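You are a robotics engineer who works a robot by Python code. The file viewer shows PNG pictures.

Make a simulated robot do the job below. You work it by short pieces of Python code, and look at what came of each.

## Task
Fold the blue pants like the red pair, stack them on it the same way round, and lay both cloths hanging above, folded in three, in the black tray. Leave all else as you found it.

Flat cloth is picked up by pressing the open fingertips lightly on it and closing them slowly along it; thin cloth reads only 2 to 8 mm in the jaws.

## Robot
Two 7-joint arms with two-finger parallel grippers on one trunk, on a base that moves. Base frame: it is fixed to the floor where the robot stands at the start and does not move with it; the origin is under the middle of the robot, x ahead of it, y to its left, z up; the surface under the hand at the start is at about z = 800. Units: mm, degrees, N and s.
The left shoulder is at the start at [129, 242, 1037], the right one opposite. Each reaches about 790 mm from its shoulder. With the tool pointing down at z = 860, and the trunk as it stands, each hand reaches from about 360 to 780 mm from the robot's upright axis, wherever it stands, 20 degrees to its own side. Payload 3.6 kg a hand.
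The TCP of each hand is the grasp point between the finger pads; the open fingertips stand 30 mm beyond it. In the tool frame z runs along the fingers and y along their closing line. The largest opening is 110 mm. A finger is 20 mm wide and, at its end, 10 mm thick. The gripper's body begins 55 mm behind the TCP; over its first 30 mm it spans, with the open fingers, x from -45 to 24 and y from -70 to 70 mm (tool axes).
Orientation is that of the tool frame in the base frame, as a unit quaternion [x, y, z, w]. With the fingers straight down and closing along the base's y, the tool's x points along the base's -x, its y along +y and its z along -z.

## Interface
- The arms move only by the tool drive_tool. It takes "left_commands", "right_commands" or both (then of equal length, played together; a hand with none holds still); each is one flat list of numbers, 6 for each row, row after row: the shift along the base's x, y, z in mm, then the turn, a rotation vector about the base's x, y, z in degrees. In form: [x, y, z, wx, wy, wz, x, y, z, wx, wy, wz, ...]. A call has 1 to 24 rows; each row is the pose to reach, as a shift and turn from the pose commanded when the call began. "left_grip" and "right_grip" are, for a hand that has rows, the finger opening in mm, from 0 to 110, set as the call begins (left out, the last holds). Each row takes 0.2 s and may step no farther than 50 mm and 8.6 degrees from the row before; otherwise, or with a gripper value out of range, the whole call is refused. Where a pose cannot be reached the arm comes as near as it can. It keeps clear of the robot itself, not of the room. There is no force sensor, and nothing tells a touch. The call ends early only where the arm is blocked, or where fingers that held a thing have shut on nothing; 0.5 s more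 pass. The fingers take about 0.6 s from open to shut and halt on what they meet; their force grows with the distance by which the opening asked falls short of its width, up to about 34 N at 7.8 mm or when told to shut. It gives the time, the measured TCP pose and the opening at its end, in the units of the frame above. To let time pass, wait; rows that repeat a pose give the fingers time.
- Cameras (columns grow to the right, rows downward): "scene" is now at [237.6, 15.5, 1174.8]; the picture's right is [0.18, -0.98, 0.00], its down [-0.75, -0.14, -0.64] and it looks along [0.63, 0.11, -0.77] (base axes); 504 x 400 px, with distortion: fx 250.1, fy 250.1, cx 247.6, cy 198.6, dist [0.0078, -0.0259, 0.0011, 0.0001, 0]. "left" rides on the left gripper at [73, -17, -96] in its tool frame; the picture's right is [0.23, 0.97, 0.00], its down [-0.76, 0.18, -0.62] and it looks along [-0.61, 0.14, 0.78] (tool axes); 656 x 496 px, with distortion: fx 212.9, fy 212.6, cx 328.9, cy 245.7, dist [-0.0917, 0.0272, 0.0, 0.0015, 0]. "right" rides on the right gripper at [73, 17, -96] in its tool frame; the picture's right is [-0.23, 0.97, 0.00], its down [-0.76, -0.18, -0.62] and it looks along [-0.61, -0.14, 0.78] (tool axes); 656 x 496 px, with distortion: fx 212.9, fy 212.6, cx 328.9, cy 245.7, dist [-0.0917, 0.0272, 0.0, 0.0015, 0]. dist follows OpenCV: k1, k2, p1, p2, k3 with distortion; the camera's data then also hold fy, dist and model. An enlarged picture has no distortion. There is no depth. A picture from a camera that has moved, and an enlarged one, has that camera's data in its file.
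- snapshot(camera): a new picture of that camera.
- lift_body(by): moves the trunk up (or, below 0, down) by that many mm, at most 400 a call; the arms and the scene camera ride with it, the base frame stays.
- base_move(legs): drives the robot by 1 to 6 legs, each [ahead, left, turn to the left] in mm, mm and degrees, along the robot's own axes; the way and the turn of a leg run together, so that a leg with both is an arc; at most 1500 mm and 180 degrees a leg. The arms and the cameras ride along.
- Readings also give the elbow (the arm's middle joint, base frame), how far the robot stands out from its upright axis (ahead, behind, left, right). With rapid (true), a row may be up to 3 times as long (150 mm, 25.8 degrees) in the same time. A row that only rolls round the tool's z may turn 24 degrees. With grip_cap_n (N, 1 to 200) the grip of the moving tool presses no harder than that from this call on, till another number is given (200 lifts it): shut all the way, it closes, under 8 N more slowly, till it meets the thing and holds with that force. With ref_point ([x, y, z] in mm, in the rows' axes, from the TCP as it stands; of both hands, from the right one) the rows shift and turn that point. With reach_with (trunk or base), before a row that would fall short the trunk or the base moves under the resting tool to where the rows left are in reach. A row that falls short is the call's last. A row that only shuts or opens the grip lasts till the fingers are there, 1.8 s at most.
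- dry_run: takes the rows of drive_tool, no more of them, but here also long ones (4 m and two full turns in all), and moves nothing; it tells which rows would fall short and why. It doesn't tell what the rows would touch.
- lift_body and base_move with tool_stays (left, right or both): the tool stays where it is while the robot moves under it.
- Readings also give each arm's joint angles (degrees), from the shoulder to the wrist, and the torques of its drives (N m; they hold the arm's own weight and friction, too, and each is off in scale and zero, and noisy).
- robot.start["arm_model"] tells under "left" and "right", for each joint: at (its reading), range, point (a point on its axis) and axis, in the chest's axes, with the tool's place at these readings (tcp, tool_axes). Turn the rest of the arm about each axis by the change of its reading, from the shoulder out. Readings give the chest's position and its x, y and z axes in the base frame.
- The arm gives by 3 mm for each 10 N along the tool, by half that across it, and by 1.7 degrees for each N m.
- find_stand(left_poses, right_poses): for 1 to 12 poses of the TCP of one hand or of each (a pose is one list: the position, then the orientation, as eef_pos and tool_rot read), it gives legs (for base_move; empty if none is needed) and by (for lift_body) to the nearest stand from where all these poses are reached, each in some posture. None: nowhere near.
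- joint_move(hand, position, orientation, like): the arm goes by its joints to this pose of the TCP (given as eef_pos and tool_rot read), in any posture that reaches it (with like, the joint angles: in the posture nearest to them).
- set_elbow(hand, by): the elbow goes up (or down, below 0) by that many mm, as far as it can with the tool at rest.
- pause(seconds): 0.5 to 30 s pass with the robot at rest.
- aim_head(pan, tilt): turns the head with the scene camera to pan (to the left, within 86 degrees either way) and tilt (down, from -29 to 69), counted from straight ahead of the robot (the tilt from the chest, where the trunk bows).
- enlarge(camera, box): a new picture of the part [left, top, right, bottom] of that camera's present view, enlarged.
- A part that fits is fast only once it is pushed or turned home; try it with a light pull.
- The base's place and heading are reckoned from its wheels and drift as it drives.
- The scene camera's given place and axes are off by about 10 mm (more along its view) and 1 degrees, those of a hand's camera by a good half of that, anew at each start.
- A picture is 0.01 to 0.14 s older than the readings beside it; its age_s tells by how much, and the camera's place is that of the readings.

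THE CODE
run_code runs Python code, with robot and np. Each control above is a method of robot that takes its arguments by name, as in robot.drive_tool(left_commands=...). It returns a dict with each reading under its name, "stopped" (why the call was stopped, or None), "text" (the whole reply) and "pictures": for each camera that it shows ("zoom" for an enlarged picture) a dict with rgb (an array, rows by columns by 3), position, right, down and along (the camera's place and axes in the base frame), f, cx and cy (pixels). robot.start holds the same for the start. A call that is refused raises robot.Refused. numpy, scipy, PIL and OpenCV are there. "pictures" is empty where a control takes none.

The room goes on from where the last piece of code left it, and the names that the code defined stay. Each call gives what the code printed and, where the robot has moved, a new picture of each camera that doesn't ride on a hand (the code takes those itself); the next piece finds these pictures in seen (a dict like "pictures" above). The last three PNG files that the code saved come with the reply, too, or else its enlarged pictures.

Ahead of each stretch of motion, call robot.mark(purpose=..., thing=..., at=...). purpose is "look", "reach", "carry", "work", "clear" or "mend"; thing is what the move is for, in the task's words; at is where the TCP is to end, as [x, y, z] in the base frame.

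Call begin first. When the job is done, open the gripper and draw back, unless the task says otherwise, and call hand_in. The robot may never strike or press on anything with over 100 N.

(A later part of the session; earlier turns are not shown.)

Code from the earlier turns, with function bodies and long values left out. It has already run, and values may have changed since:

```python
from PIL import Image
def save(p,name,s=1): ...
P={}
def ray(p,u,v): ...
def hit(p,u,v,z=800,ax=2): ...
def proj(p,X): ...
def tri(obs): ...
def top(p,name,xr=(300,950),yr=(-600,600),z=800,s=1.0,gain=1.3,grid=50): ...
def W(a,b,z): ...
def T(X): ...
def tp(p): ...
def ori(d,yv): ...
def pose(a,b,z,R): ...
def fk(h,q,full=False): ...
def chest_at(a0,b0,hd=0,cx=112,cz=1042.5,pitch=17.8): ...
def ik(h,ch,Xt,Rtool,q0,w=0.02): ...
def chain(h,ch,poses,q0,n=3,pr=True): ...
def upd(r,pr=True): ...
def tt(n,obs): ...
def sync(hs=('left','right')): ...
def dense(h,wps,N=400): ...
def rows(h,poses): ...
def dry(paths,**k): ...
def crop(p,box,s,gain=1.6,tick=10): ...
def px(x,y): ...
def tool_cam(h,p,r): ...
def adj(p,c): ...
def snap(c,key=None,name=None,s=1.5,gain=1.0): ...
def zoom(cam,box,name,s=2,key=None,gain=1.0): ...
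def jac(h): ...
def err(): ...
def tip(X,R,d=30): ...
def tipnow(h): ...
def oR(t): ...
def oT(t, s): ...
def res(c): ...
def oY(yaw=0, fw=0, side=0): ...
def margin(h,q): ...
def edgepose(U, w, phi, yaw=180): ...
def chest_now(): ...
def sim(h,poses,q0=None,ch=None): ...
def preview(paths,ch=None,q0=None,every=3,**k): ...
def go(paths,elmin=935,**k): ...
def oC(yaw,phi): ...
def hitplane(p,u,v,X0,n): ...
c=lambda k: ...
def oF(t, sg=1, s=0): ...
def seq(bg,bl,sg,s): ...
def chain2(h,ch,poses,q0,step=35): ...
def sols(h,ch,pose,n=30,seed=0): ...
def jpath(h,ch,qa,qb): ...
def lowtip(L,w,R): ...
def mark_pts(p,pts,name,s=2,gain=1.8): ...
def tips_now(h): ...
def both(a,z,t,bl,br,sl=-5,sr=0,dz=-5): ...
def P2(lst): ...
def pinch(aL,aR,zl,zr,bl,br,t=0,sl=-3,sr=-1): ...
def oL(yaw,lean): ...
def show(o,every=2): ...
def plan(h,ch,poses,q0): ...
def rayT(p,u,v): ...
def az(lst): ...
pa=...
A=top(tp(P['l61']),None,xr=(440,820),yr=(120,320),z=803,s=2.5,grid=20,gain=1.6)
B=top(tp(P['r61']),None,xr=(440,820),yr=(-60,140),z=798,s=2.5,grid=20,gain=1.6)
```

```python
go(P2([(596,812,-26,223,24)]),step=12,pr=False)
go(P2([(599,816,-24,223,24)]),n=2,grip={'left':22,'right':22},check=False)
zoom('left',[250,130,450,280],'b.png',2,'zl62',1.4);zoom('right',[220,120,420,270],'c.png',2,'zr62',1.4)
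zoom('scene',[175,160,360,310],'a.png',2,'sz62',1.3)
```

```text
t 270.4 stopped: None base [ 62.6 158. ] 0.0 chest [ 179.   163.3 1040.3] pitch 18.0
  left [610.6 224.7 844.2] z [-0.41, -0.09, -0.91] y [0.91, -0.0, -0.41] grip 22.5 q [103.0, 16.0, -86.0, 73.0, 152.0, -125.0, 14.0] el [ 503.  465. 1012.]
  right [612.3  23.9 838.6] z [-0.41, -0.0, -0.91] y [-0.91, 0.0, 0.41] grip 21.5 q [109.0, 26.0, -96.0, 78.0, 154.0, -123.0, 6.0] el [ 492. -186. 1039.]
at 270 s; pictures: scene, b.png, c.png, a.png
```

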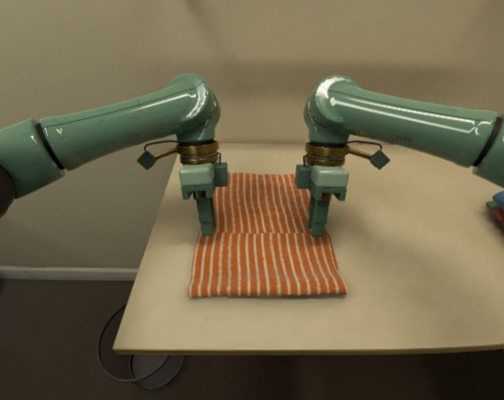

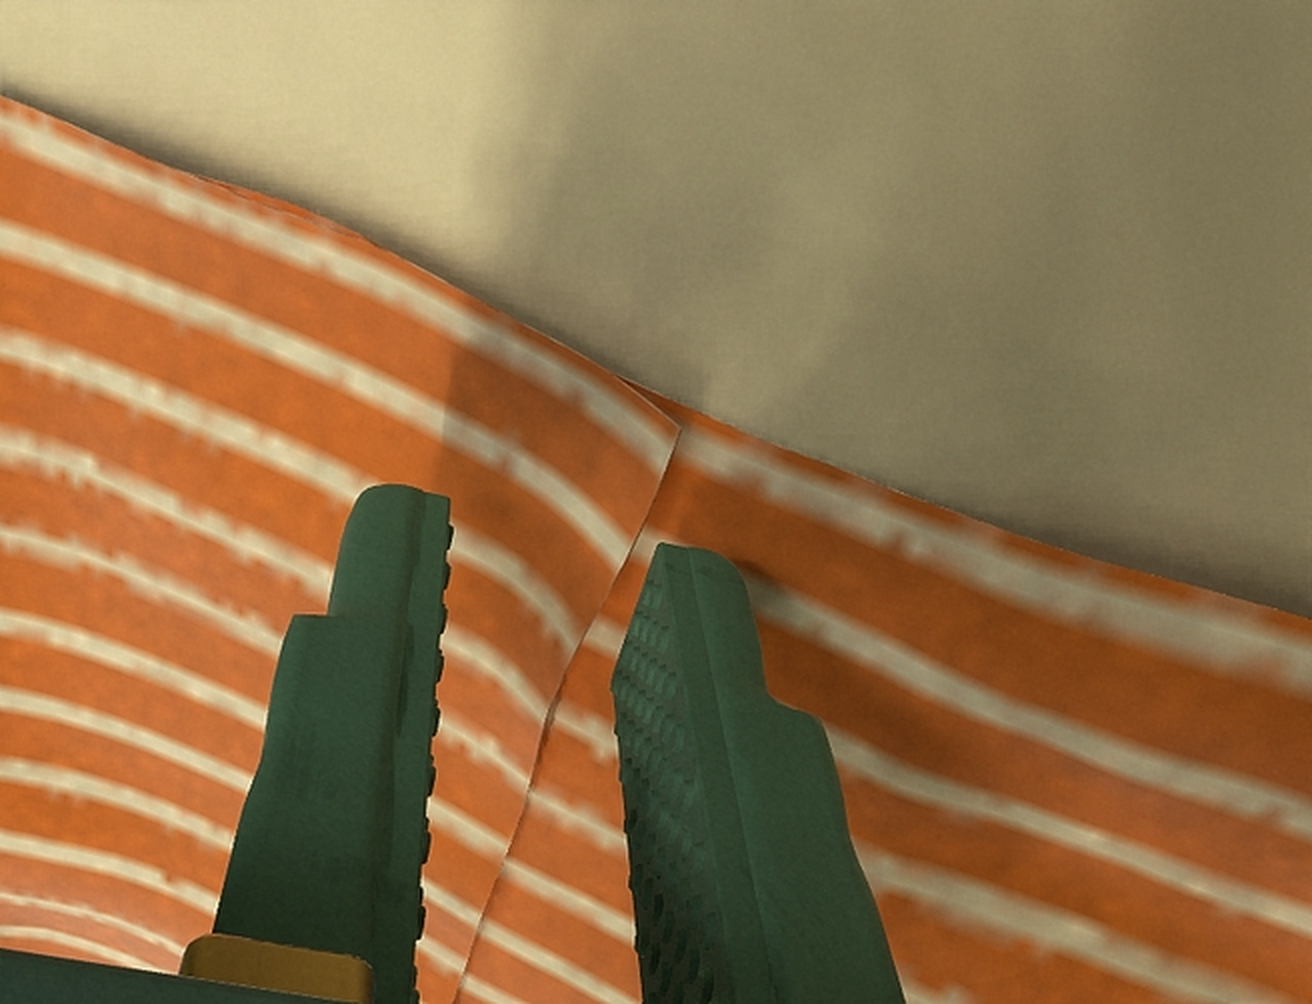

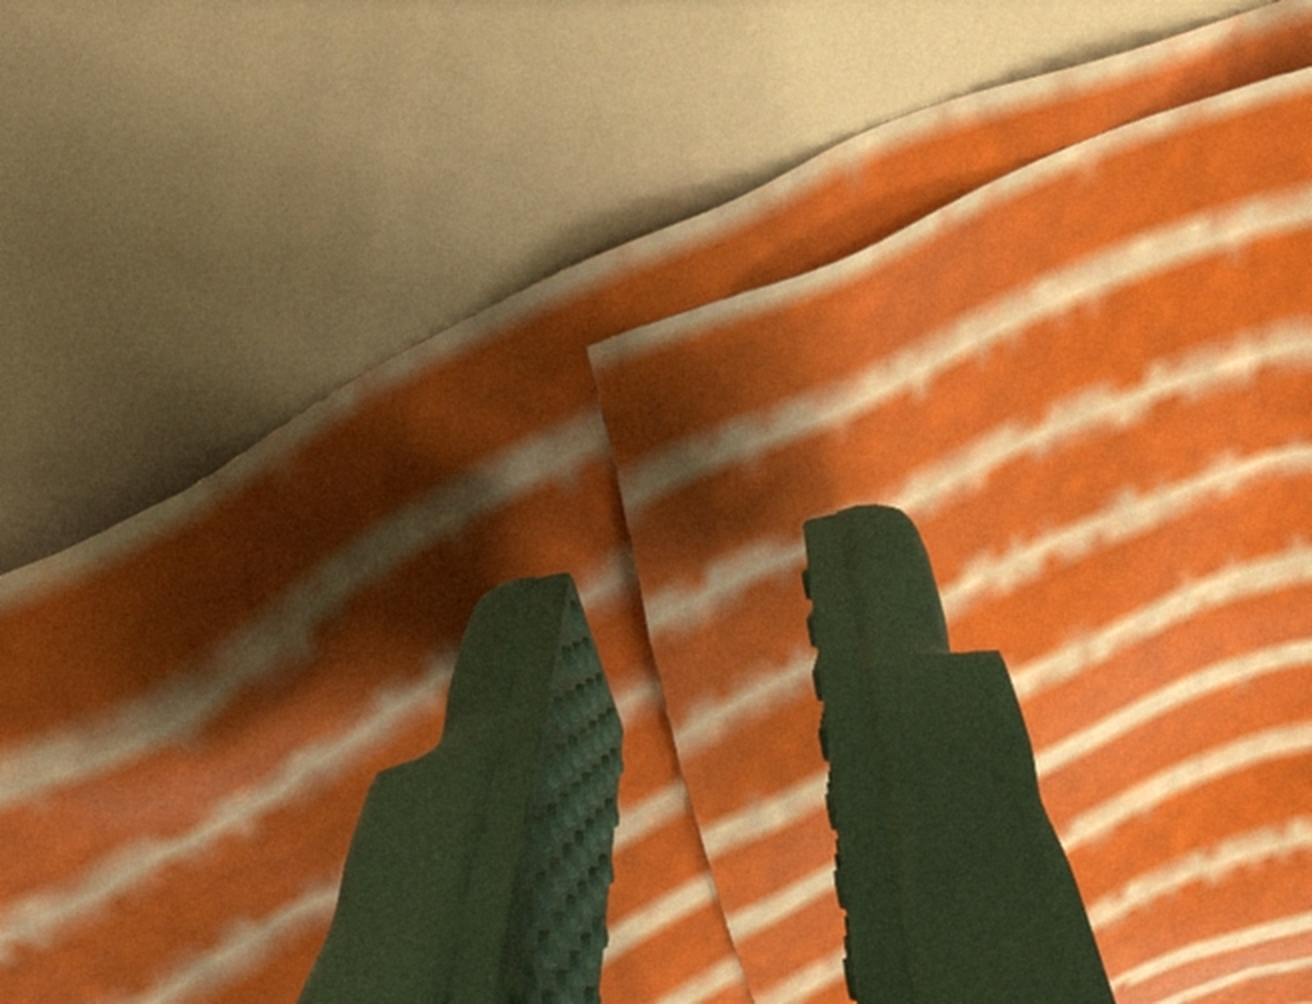

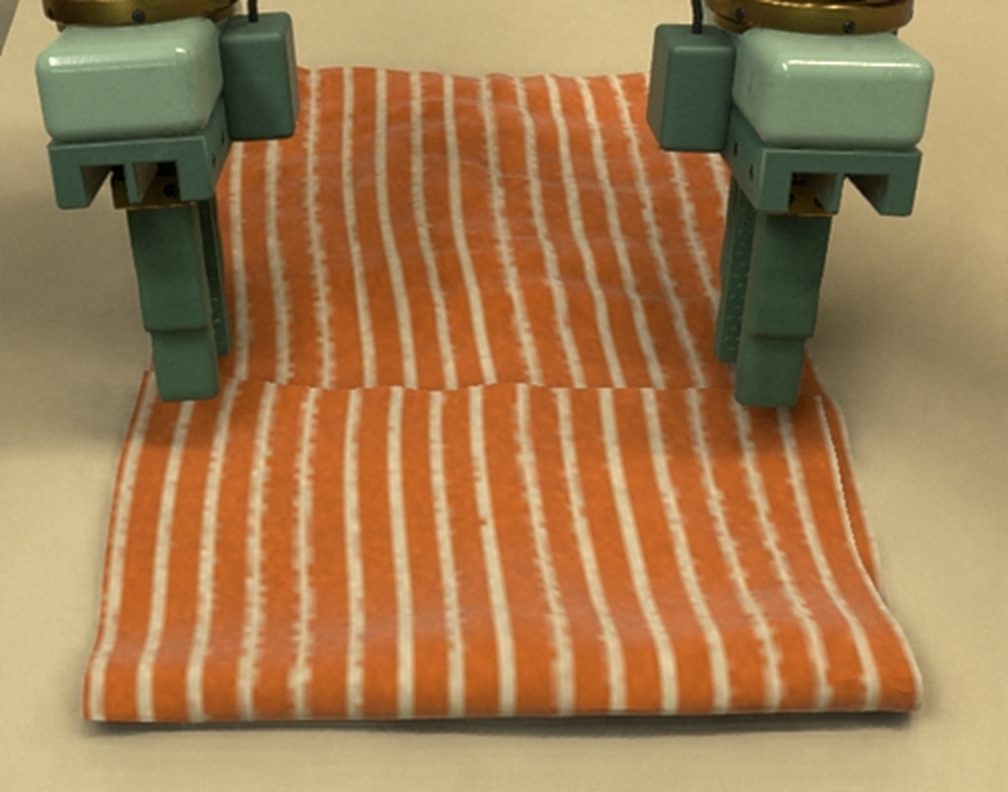

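```python
robot.mark(purpose='reach',thing='far hem of the orange striped cloth',at=list(W(766,125,830)))
pa=P2([(618,830,-18,224,24),(700,845,-5,227,22,-7,-4),(762,834,0,229,21,-8,-6)])
preview(pa,every=4,step=25); dry(pa,step=25)
go(pa,step=25,grip={'left':34,'right':34})
snap('left','l63');snap('right','r63')
snap('scene','s63')
A=top(tp(P['l63']),None,xr=(700,840),yr=(150,290),z=802,s=4,grid=10,gain=1.6)
B=top(tp(P['r63']),None,xr=(700,840),yr=(-40,100),z=796,s=4,grid=10,gain=1.6)
Image.fromarray(np.hstack([A,B])).save('a.png')
top(tp(P['s63']),'b.png',xr=(440,820),yr=(-60,320),z=803,s=2.5,grid=20,gain=1.6);
zoom('left',[250,130,450,280],'c.png',2,'zl63',1.4)
```

```text
left 4 [683. 230. 873.] err 0 [ 105.   14.  -79.   65.  135. -121.    4.] el [ 506.  454. 1025.] wr [ 710.  251. 1060.]
  left 8 [762. 233. 864.] err 0 [ 105.    4.  -76.   40.  120. -112.  -18.] el [ 510.  399. 1025.] wr [ 762.  260. 1052.]
  right 4 [685.  24. 869.] err 0 [ 112.   21.  -92.   69.  140. -121.    0.] el [ 499. -162. 1053.] wr [ 712.   34. 1056.]
  right 8 [764.  24. 859.] err 0 [ 109.    9.  -90.   43.  125. -116.  -17.] el [ 511.  -96. 1042.] wr [ 764.   44. 1048.]
8 rows: every row is in reach
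t 272.4 stopped: None base [ 62.6 158. ] 0.0 chest [ 179.1  163.3 1040.3] pitch 18.0
  left [761.3 233.  864.7] z [-0.0, -0.14, -0.99] y [1.0, 0.0, -0.0] grip 34.5 q [104.0, 4.0, -74.0, 41.0, 119.0, -114.0, -17.0] el [ 510.  401. 1023.]
  right [763.2  24.4 858.9] z [-0.0, -0.1, -0.99] y [-1.0, 0.0, 0.0] grip 33.5 q [109.0, 9.0, -88.0, 44.0, 124.0, -117.0, -16.0] el [ 511.  -97. 1040.]
at 272 s; pictures: scene, a.png, b.png, c.png
```

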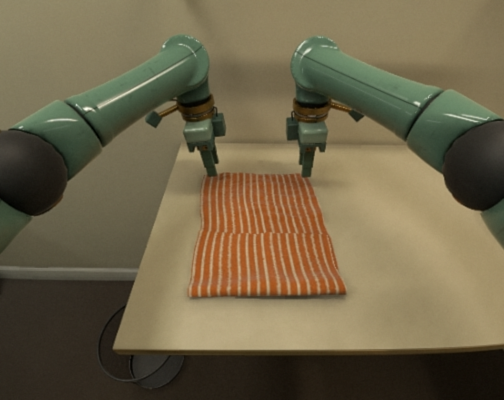

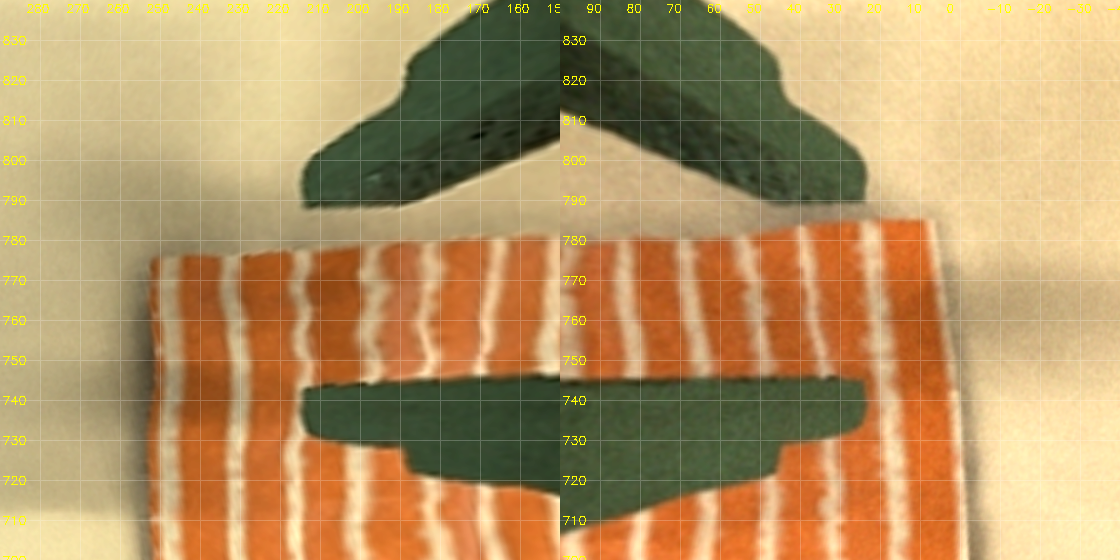

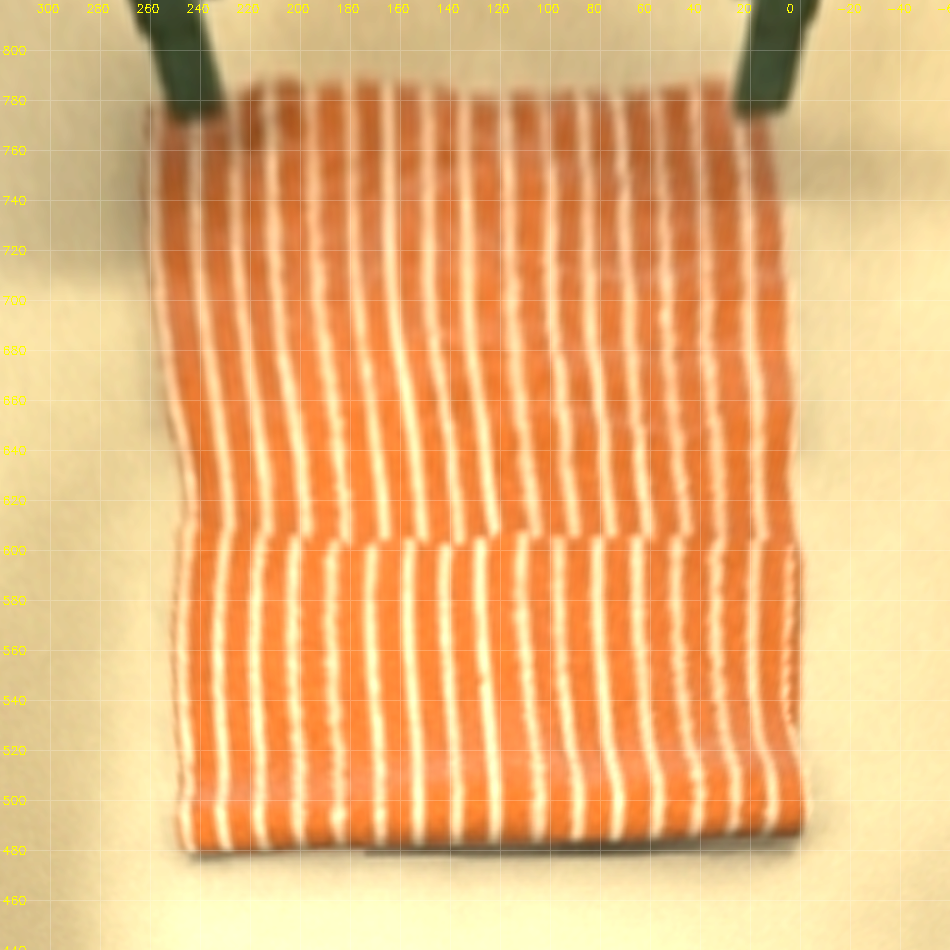

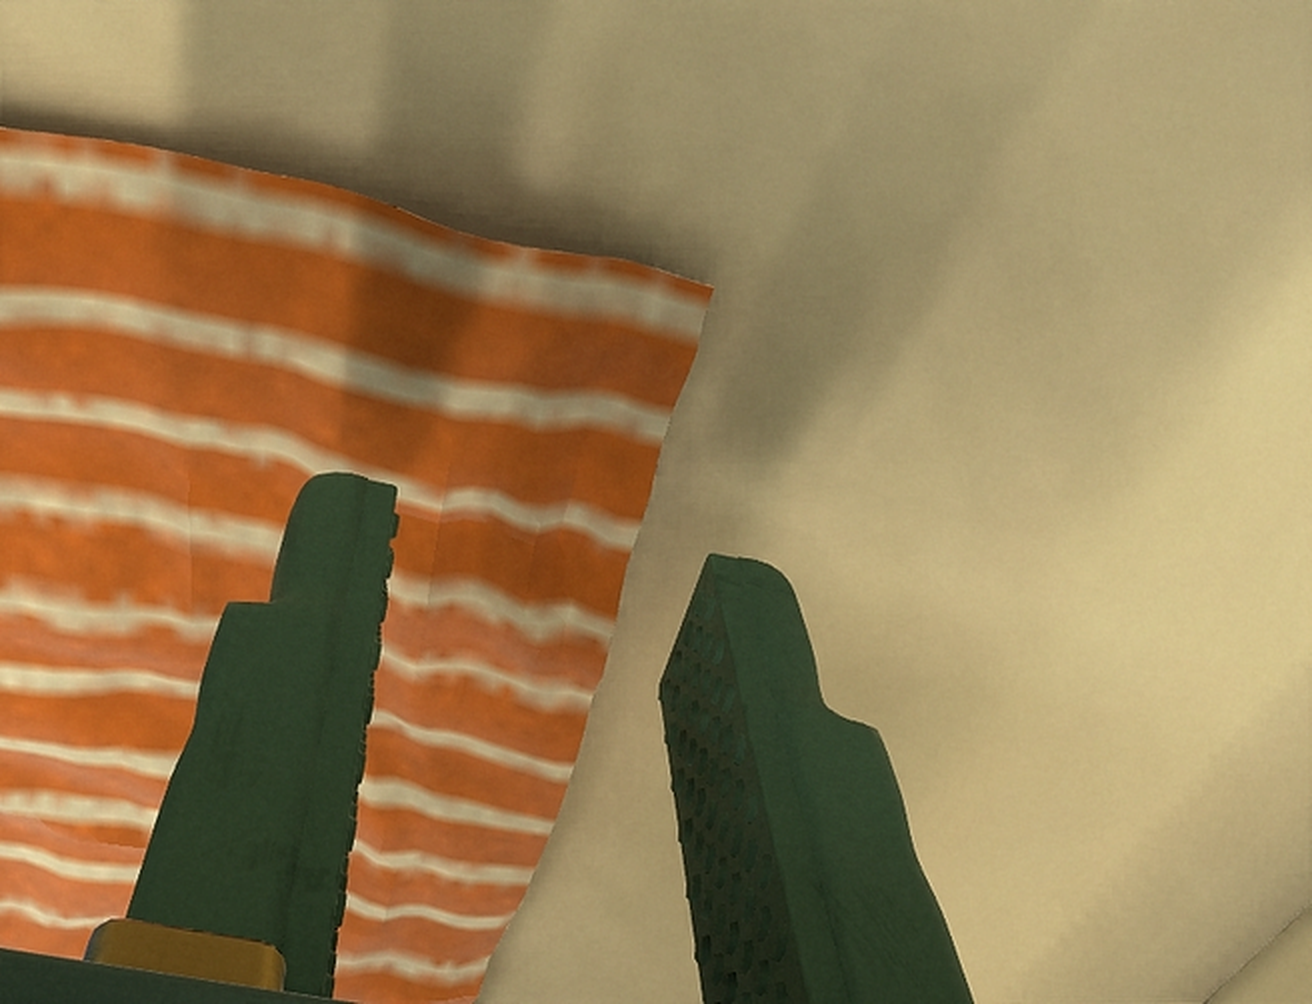

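```python
go(pinch(764.5,772,799,793.5,229,27),step=12,grip={'left':30,'right':30})
err()
zoom('left',[240,140,430,280],'a.png',s=1.6,gain=1.4);zoom('right',[230,140,420,280],'b.png',s=1.6,gain=1.4);
```

```text
t 273.9 stopped: None base [ 62.6 158. ] 0.0 chest [ 178.3  163.2 1040.6] pitch 17.9
  left [763.5 230.1 832.2] z [-0.0, -0.06, -1.0] y [1.0, 0.0, -0.0] grip 30.2 q [102.0, -0.0, -76.0, 34.0, 114.0, -112.0, -20.0] el [ 508.  376. 1012.]
  right [770.8  27.3 824.6] z [-0.0, -0.02, -1.0] y [-1.0, 0.0, 0.0] grip 29.5 q [105.0, 8.0, -86.0, 40.0, 120.0, -110.0, -23.0] el [ 510.  -94. 1019.]
left meas-cmd [-1.  -0.4  3.2] tq [14.56, -0.95, 2.24, 0.63, 0.26, -0.15, 0.05] Jz [0.57, -0.02, 0.17, 0.08, 0.01, 0.01, -0.0]
right meas-cmd [-1.2 -0.2  1.1] tq [17.9, -1.54, 4.83, -0.47, 0.05, -0.03, -0.09] Jz [0.57, -0.01, 0.19, 0.02, -0.0, -0.0, -0.0]
at 274 s; pictures: scene, a.png, b.png
```

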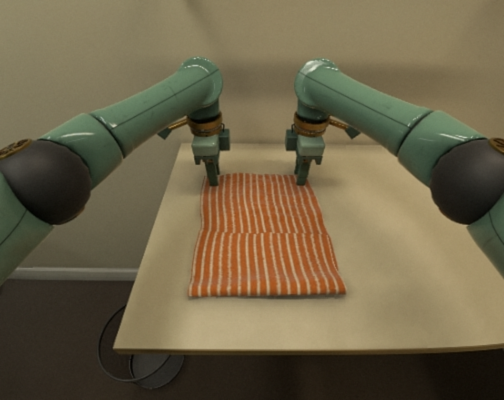

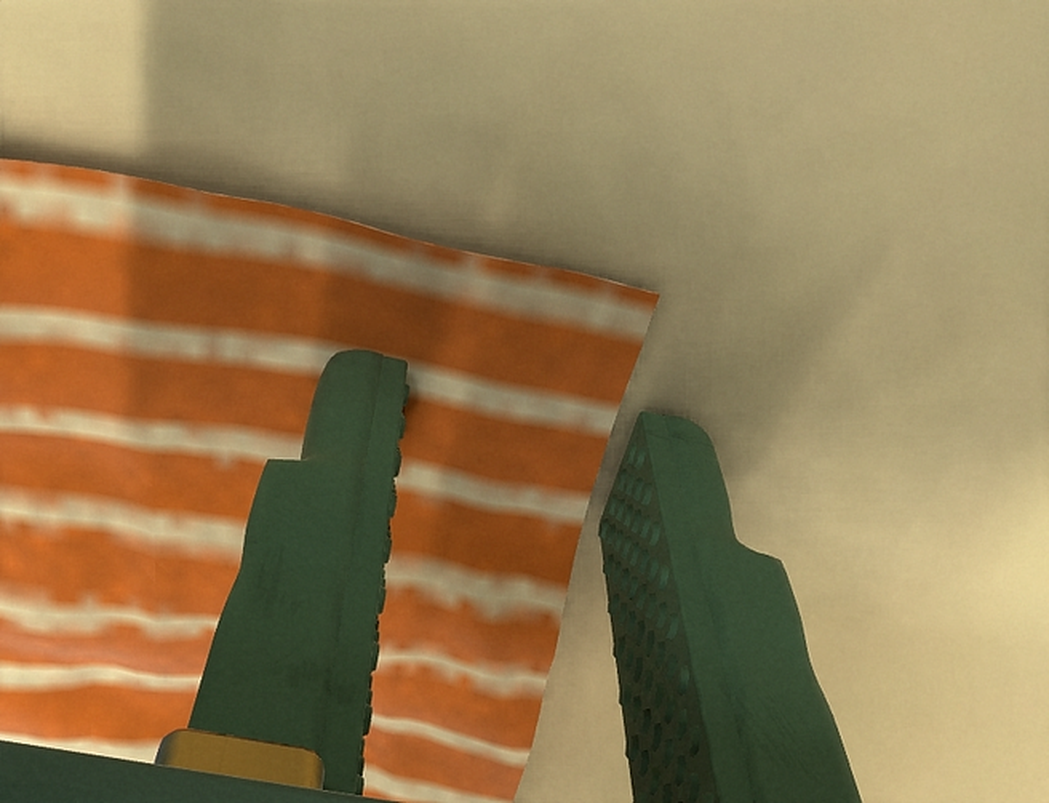

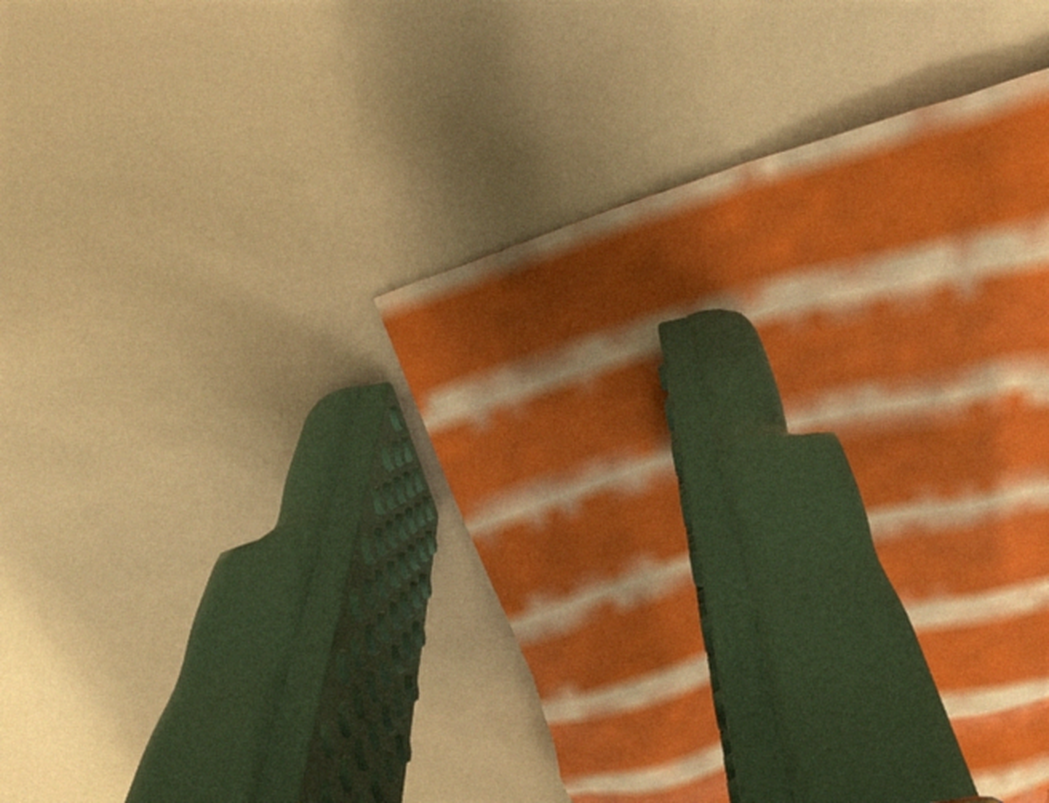

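```python
robot.mark(purpose='work',thing='orange striped cloth: fold the far third',at=list(W(500,122,838)))
go(pinch(764.5,772,799.3,791,229,27,t=-2),n=1,check=False,pr=False)
go(pinch(752,759.5,799.3,791,229,27,t=-2),n=3,hold=2,grip={'left':0,'right':0},check=False,extra={'grip_cap_n':30})
err()
zoom('left',[240,140,430,280],'a.png',s=1.6,gain=1.4);zoom('right',[230,140,420,280],'b.png',s=1.6,gain=1.4);
```

```text
t 275.6 stopped: None base [ 62.6 158. ] 0.0 chest [ 178.2  163.2 1040.5] pitch 17.9
  left [751.6 230.2 831.9] z [-0.03, -0.05, -1.0] y [1.0, -0.0, -0.03] grip 1.8 q [102.0, 2.0, -75.0, 39.0, 116.0, -115.0, -16.0] el [ 509.  387. 1008.]
  right [759.5  28.1 824.3] z [-0.03, -0.02, -1.0] y [-1.0, 0.0, 0.03] grip 1.8 q [104.0, 10.0, -86.0, 44.0, 122.0, -112.0, -20.0] el [ 510. -106. 1017.]
left meas-cmd [-1.4 -0.3  2.7] tq [15.21, -0.89, 2.83, 0.58, 0.28, -0.19, 0.04] Jz [0.55, -0.02, 0.19, 0.08, 0.01, 0.01, -0.0]
right meas-cmd [-1.   0.6  3.3] tq [14.14, -0.55, 3.95, 0.29, 0.27, -0.12, -0.14] Jz [0.56, -0.01, 0.21, 0.03, 0.0, -0.0, -0.0]
at 276 s; pictures: scene, a.png, b.png
```

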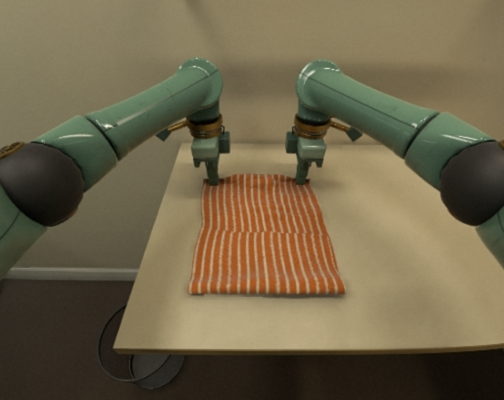

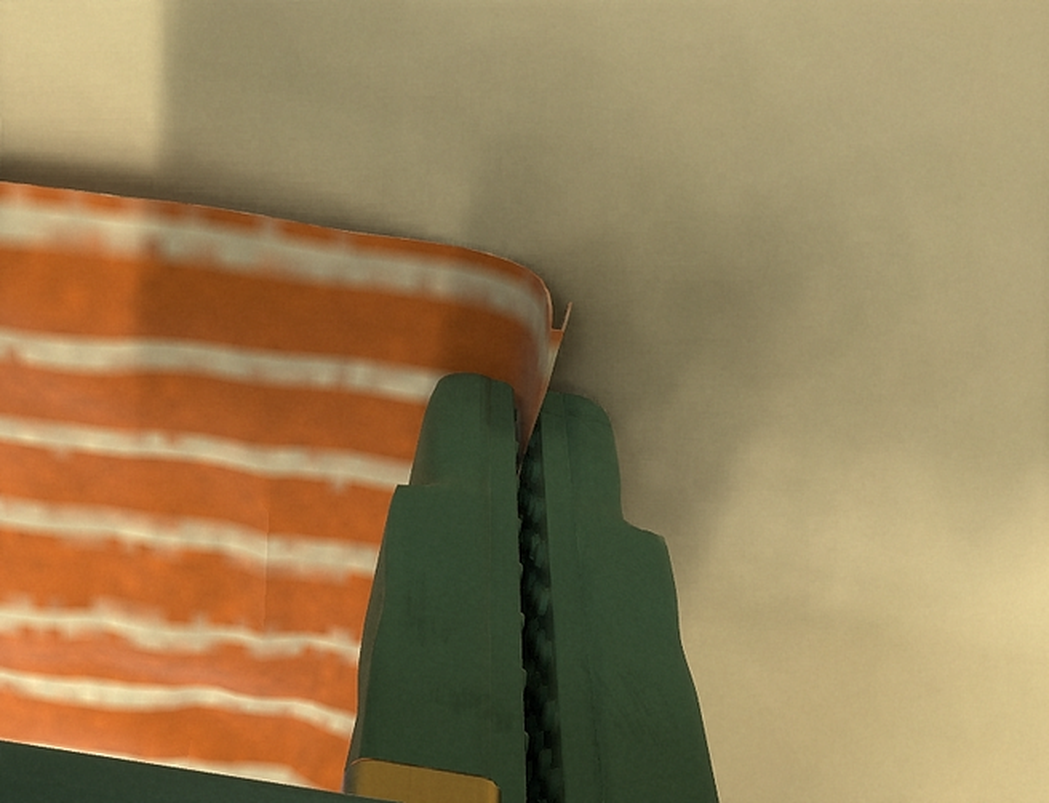

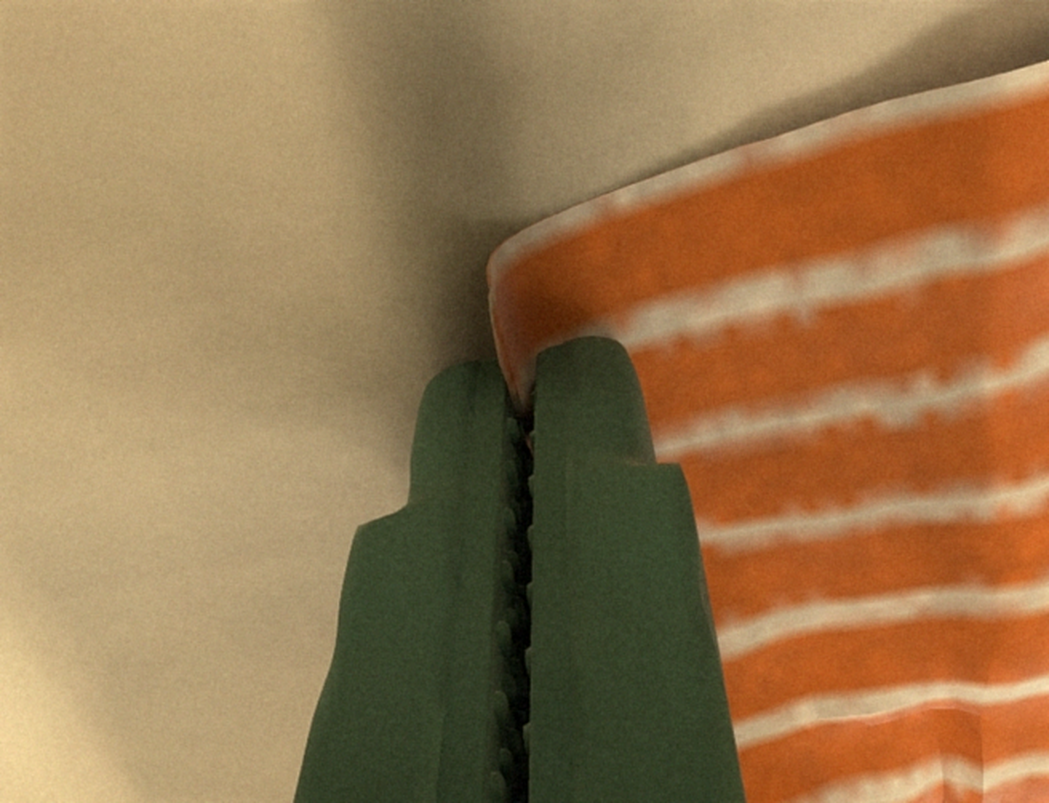

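```python
pa=P2([(741,836,0,228,26,-3,-1),(697,884,6,226,24,-3,-2),(634,905,13,224,22,-3,-3),(572,882,19,222,20,-3,-4),(530,843,21,221,19,-3,-5),(515,816,18,221,19,-3,-5)])
preview(pa,every=4,step=25); dry(pa,step=25)
go(pa,step=25)
zoom('left',[250,130,470,295],'b.png',2,'zl64',1.4);zoom('right',[190,130,410,295],'c.png',2,'zr64',1.4)
snap('scene','s64')
top(tp(P['s64']),'a.png',xr=(440,700),yr=(-60,320),z=806,s=2.5,grid=20,gain=1.6);
```

```text
left 4 [715. 228. 898.] err 0 [ 107.   12.  -77.   65.  123. -119.    2.] el [ 507.  444. 1036.] wr [ 703.  238. 1088.]
  left 8 [627. 226. 934.] err 0 [ 112.   24.  -80.  100.  123. -116.   24.] el [ 492.  504. 1062.] wr [ 584.  236. 1119.]
  left 12 [540. 223. 894.] err 0 [ 111.   27.  -86.  125.  113. -113.   44.] el [ 486.  522. 1053.] wr [ 475.  233. 1072.]
  left 15 [506. 223. 844.] err 0 [ 106.   27.  -90.  131.  106. -112.   50.] el [ 488.  519. 1023.] wr [ 447.  233. 1025.]
  right 4 [717.  26. 894.] err 0 [ 112.   22.  -87.   71.  127. -115.   -3.] el [ 496. -169. 1057.] wr [ 705.   31. 1083.]
  right 8 [629.  24. 929.] err 0 [ 119.   34.  -90.  105.  125. -113.   18.] el [ 466. -229. 1089.] wr [ 586.   33. 1114.]
  right 12 [542.  22. 889.] err 0 [ 119.   39.  -95.  131.  114. -111.   38.] el [ 454. -252. 1084.] wr [ 477.   36. 1067.]
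  right 15 [508.  22. 839.] err 0 [ 114.   38. -100.  136.  107. -110.   45.] el [ 459. -249. 1057.] wr [ 449.   38. 1019.]
15 rows: every row is in reach
t 279.0 stopped: None base [ 62.6 158. ] 0.0 chest [ 179.1  163.1 1040.5] pitch 18.0
  left [504.7 222.2 845. ] z [0.31, -0.05, -0.95] y [0.95, 0.0, 0.31] grip 1.8 q [107.0, 26.0, -91.0, 131.0, 107.0, -111.0, 50.0] el [ 489.  518. 1029.]
  right [506.9  21.7 839.3] z [0.3, -0.09, -0.95] y [-0.95, -0.0, -0.31] grip 1.8 q [115.0, 38.0, -100.0, 137.0, 108.0, -110.0, 45.0] el [ 461. -247. 1060.]
at 279 s; pictures: scene, b.png, c.png, a.png
```

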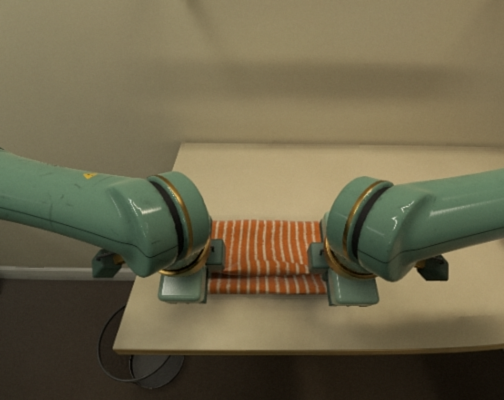

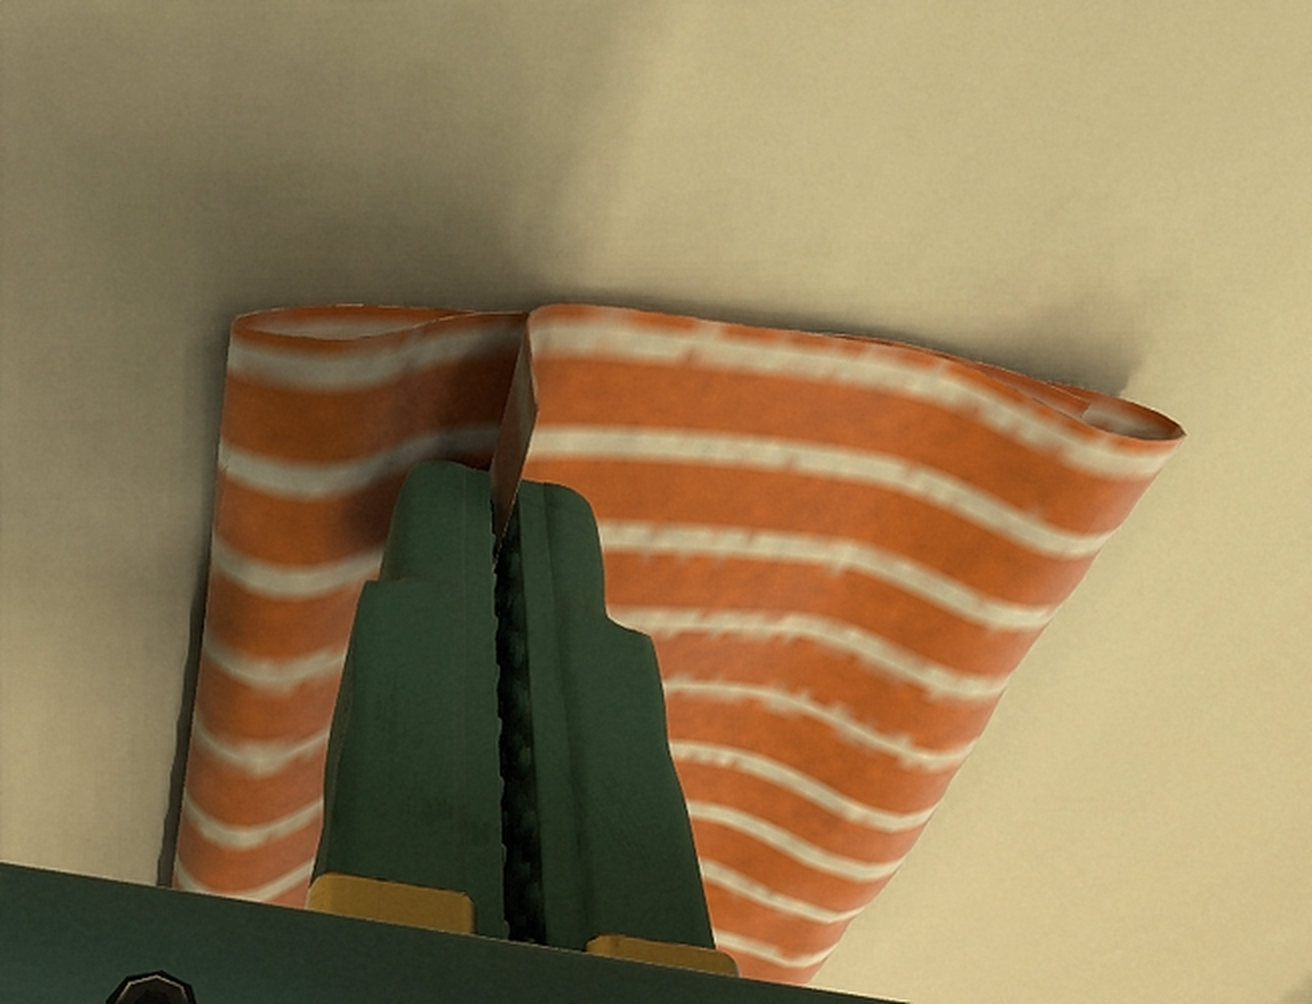

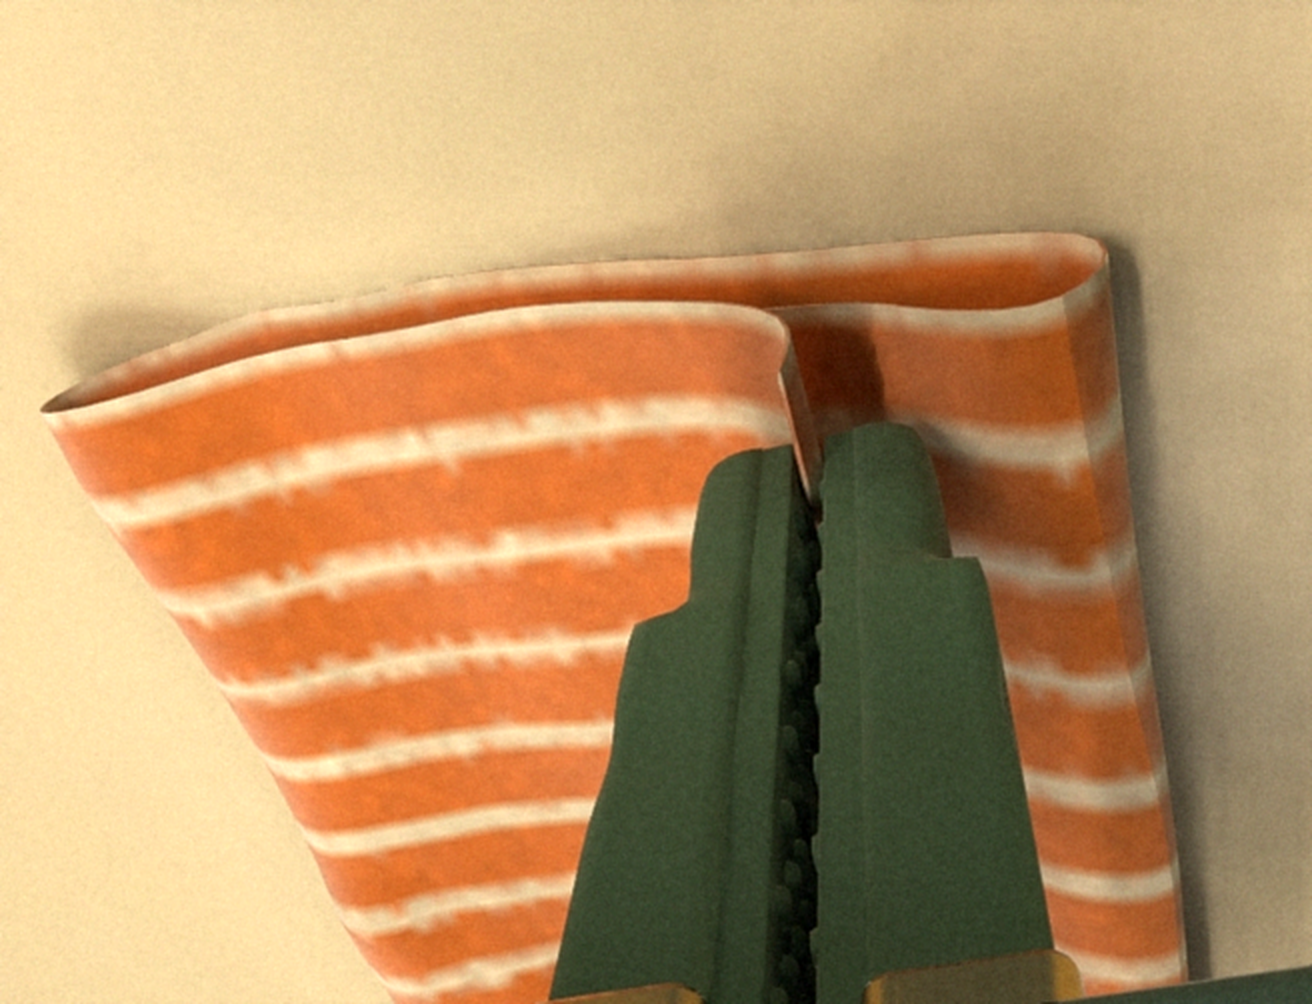

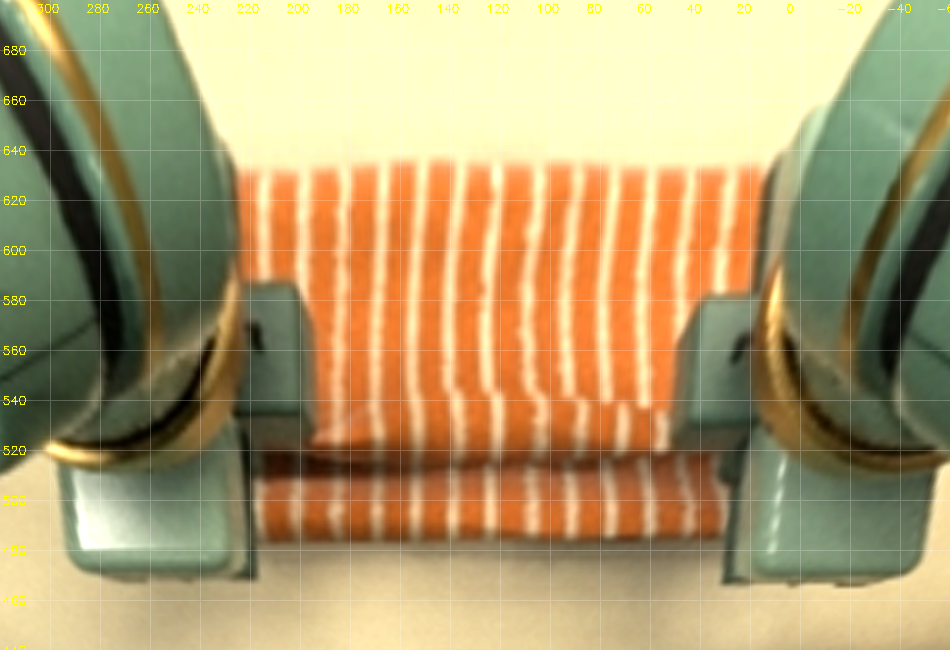

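```python
r=go(P2([(511,817,12,221,19,-3,-5)]),pr=False)
r=go(P2([(497,819,6,221,19,-3,-5)]),grip={'left':28,'right':28})
zoom('left',[250,130,470,295],'b.png',2,'zl65',1.4);zoom('right',[190,130,410,295],'c.png',2,'zr65',1.4)
zoom('scene',[175,200,360,320],'a.png',2,'sz65',1.3)
```

```text
t 280.7 stopped: None base [ 62.6 158. ] 0.0 chest [ 179.2  163.1 1039.5] pitch 18.0
  left [492.9 222.5 849.8] z [0.1, -0.05, -0.99] y [0.99, -0.0, 0.1] grip 27.8 q [107.0, 27.0, -88.0, 126.0, 119.0, -110.0, 44.0] el [ 488.  521. 1028.]
  right [494.9  21.2 844.1] z [0.1, -0.09, -0.99] y [-0.99, -0.0, -0.1] grip 27.8 q [116.0, 38.0, -98.0, 132.0, 121.0, -108.0, 38.0] el [ 460. -249. 1065.]
at 281 s; pictures: scene, b.png, c.png, a.png
```

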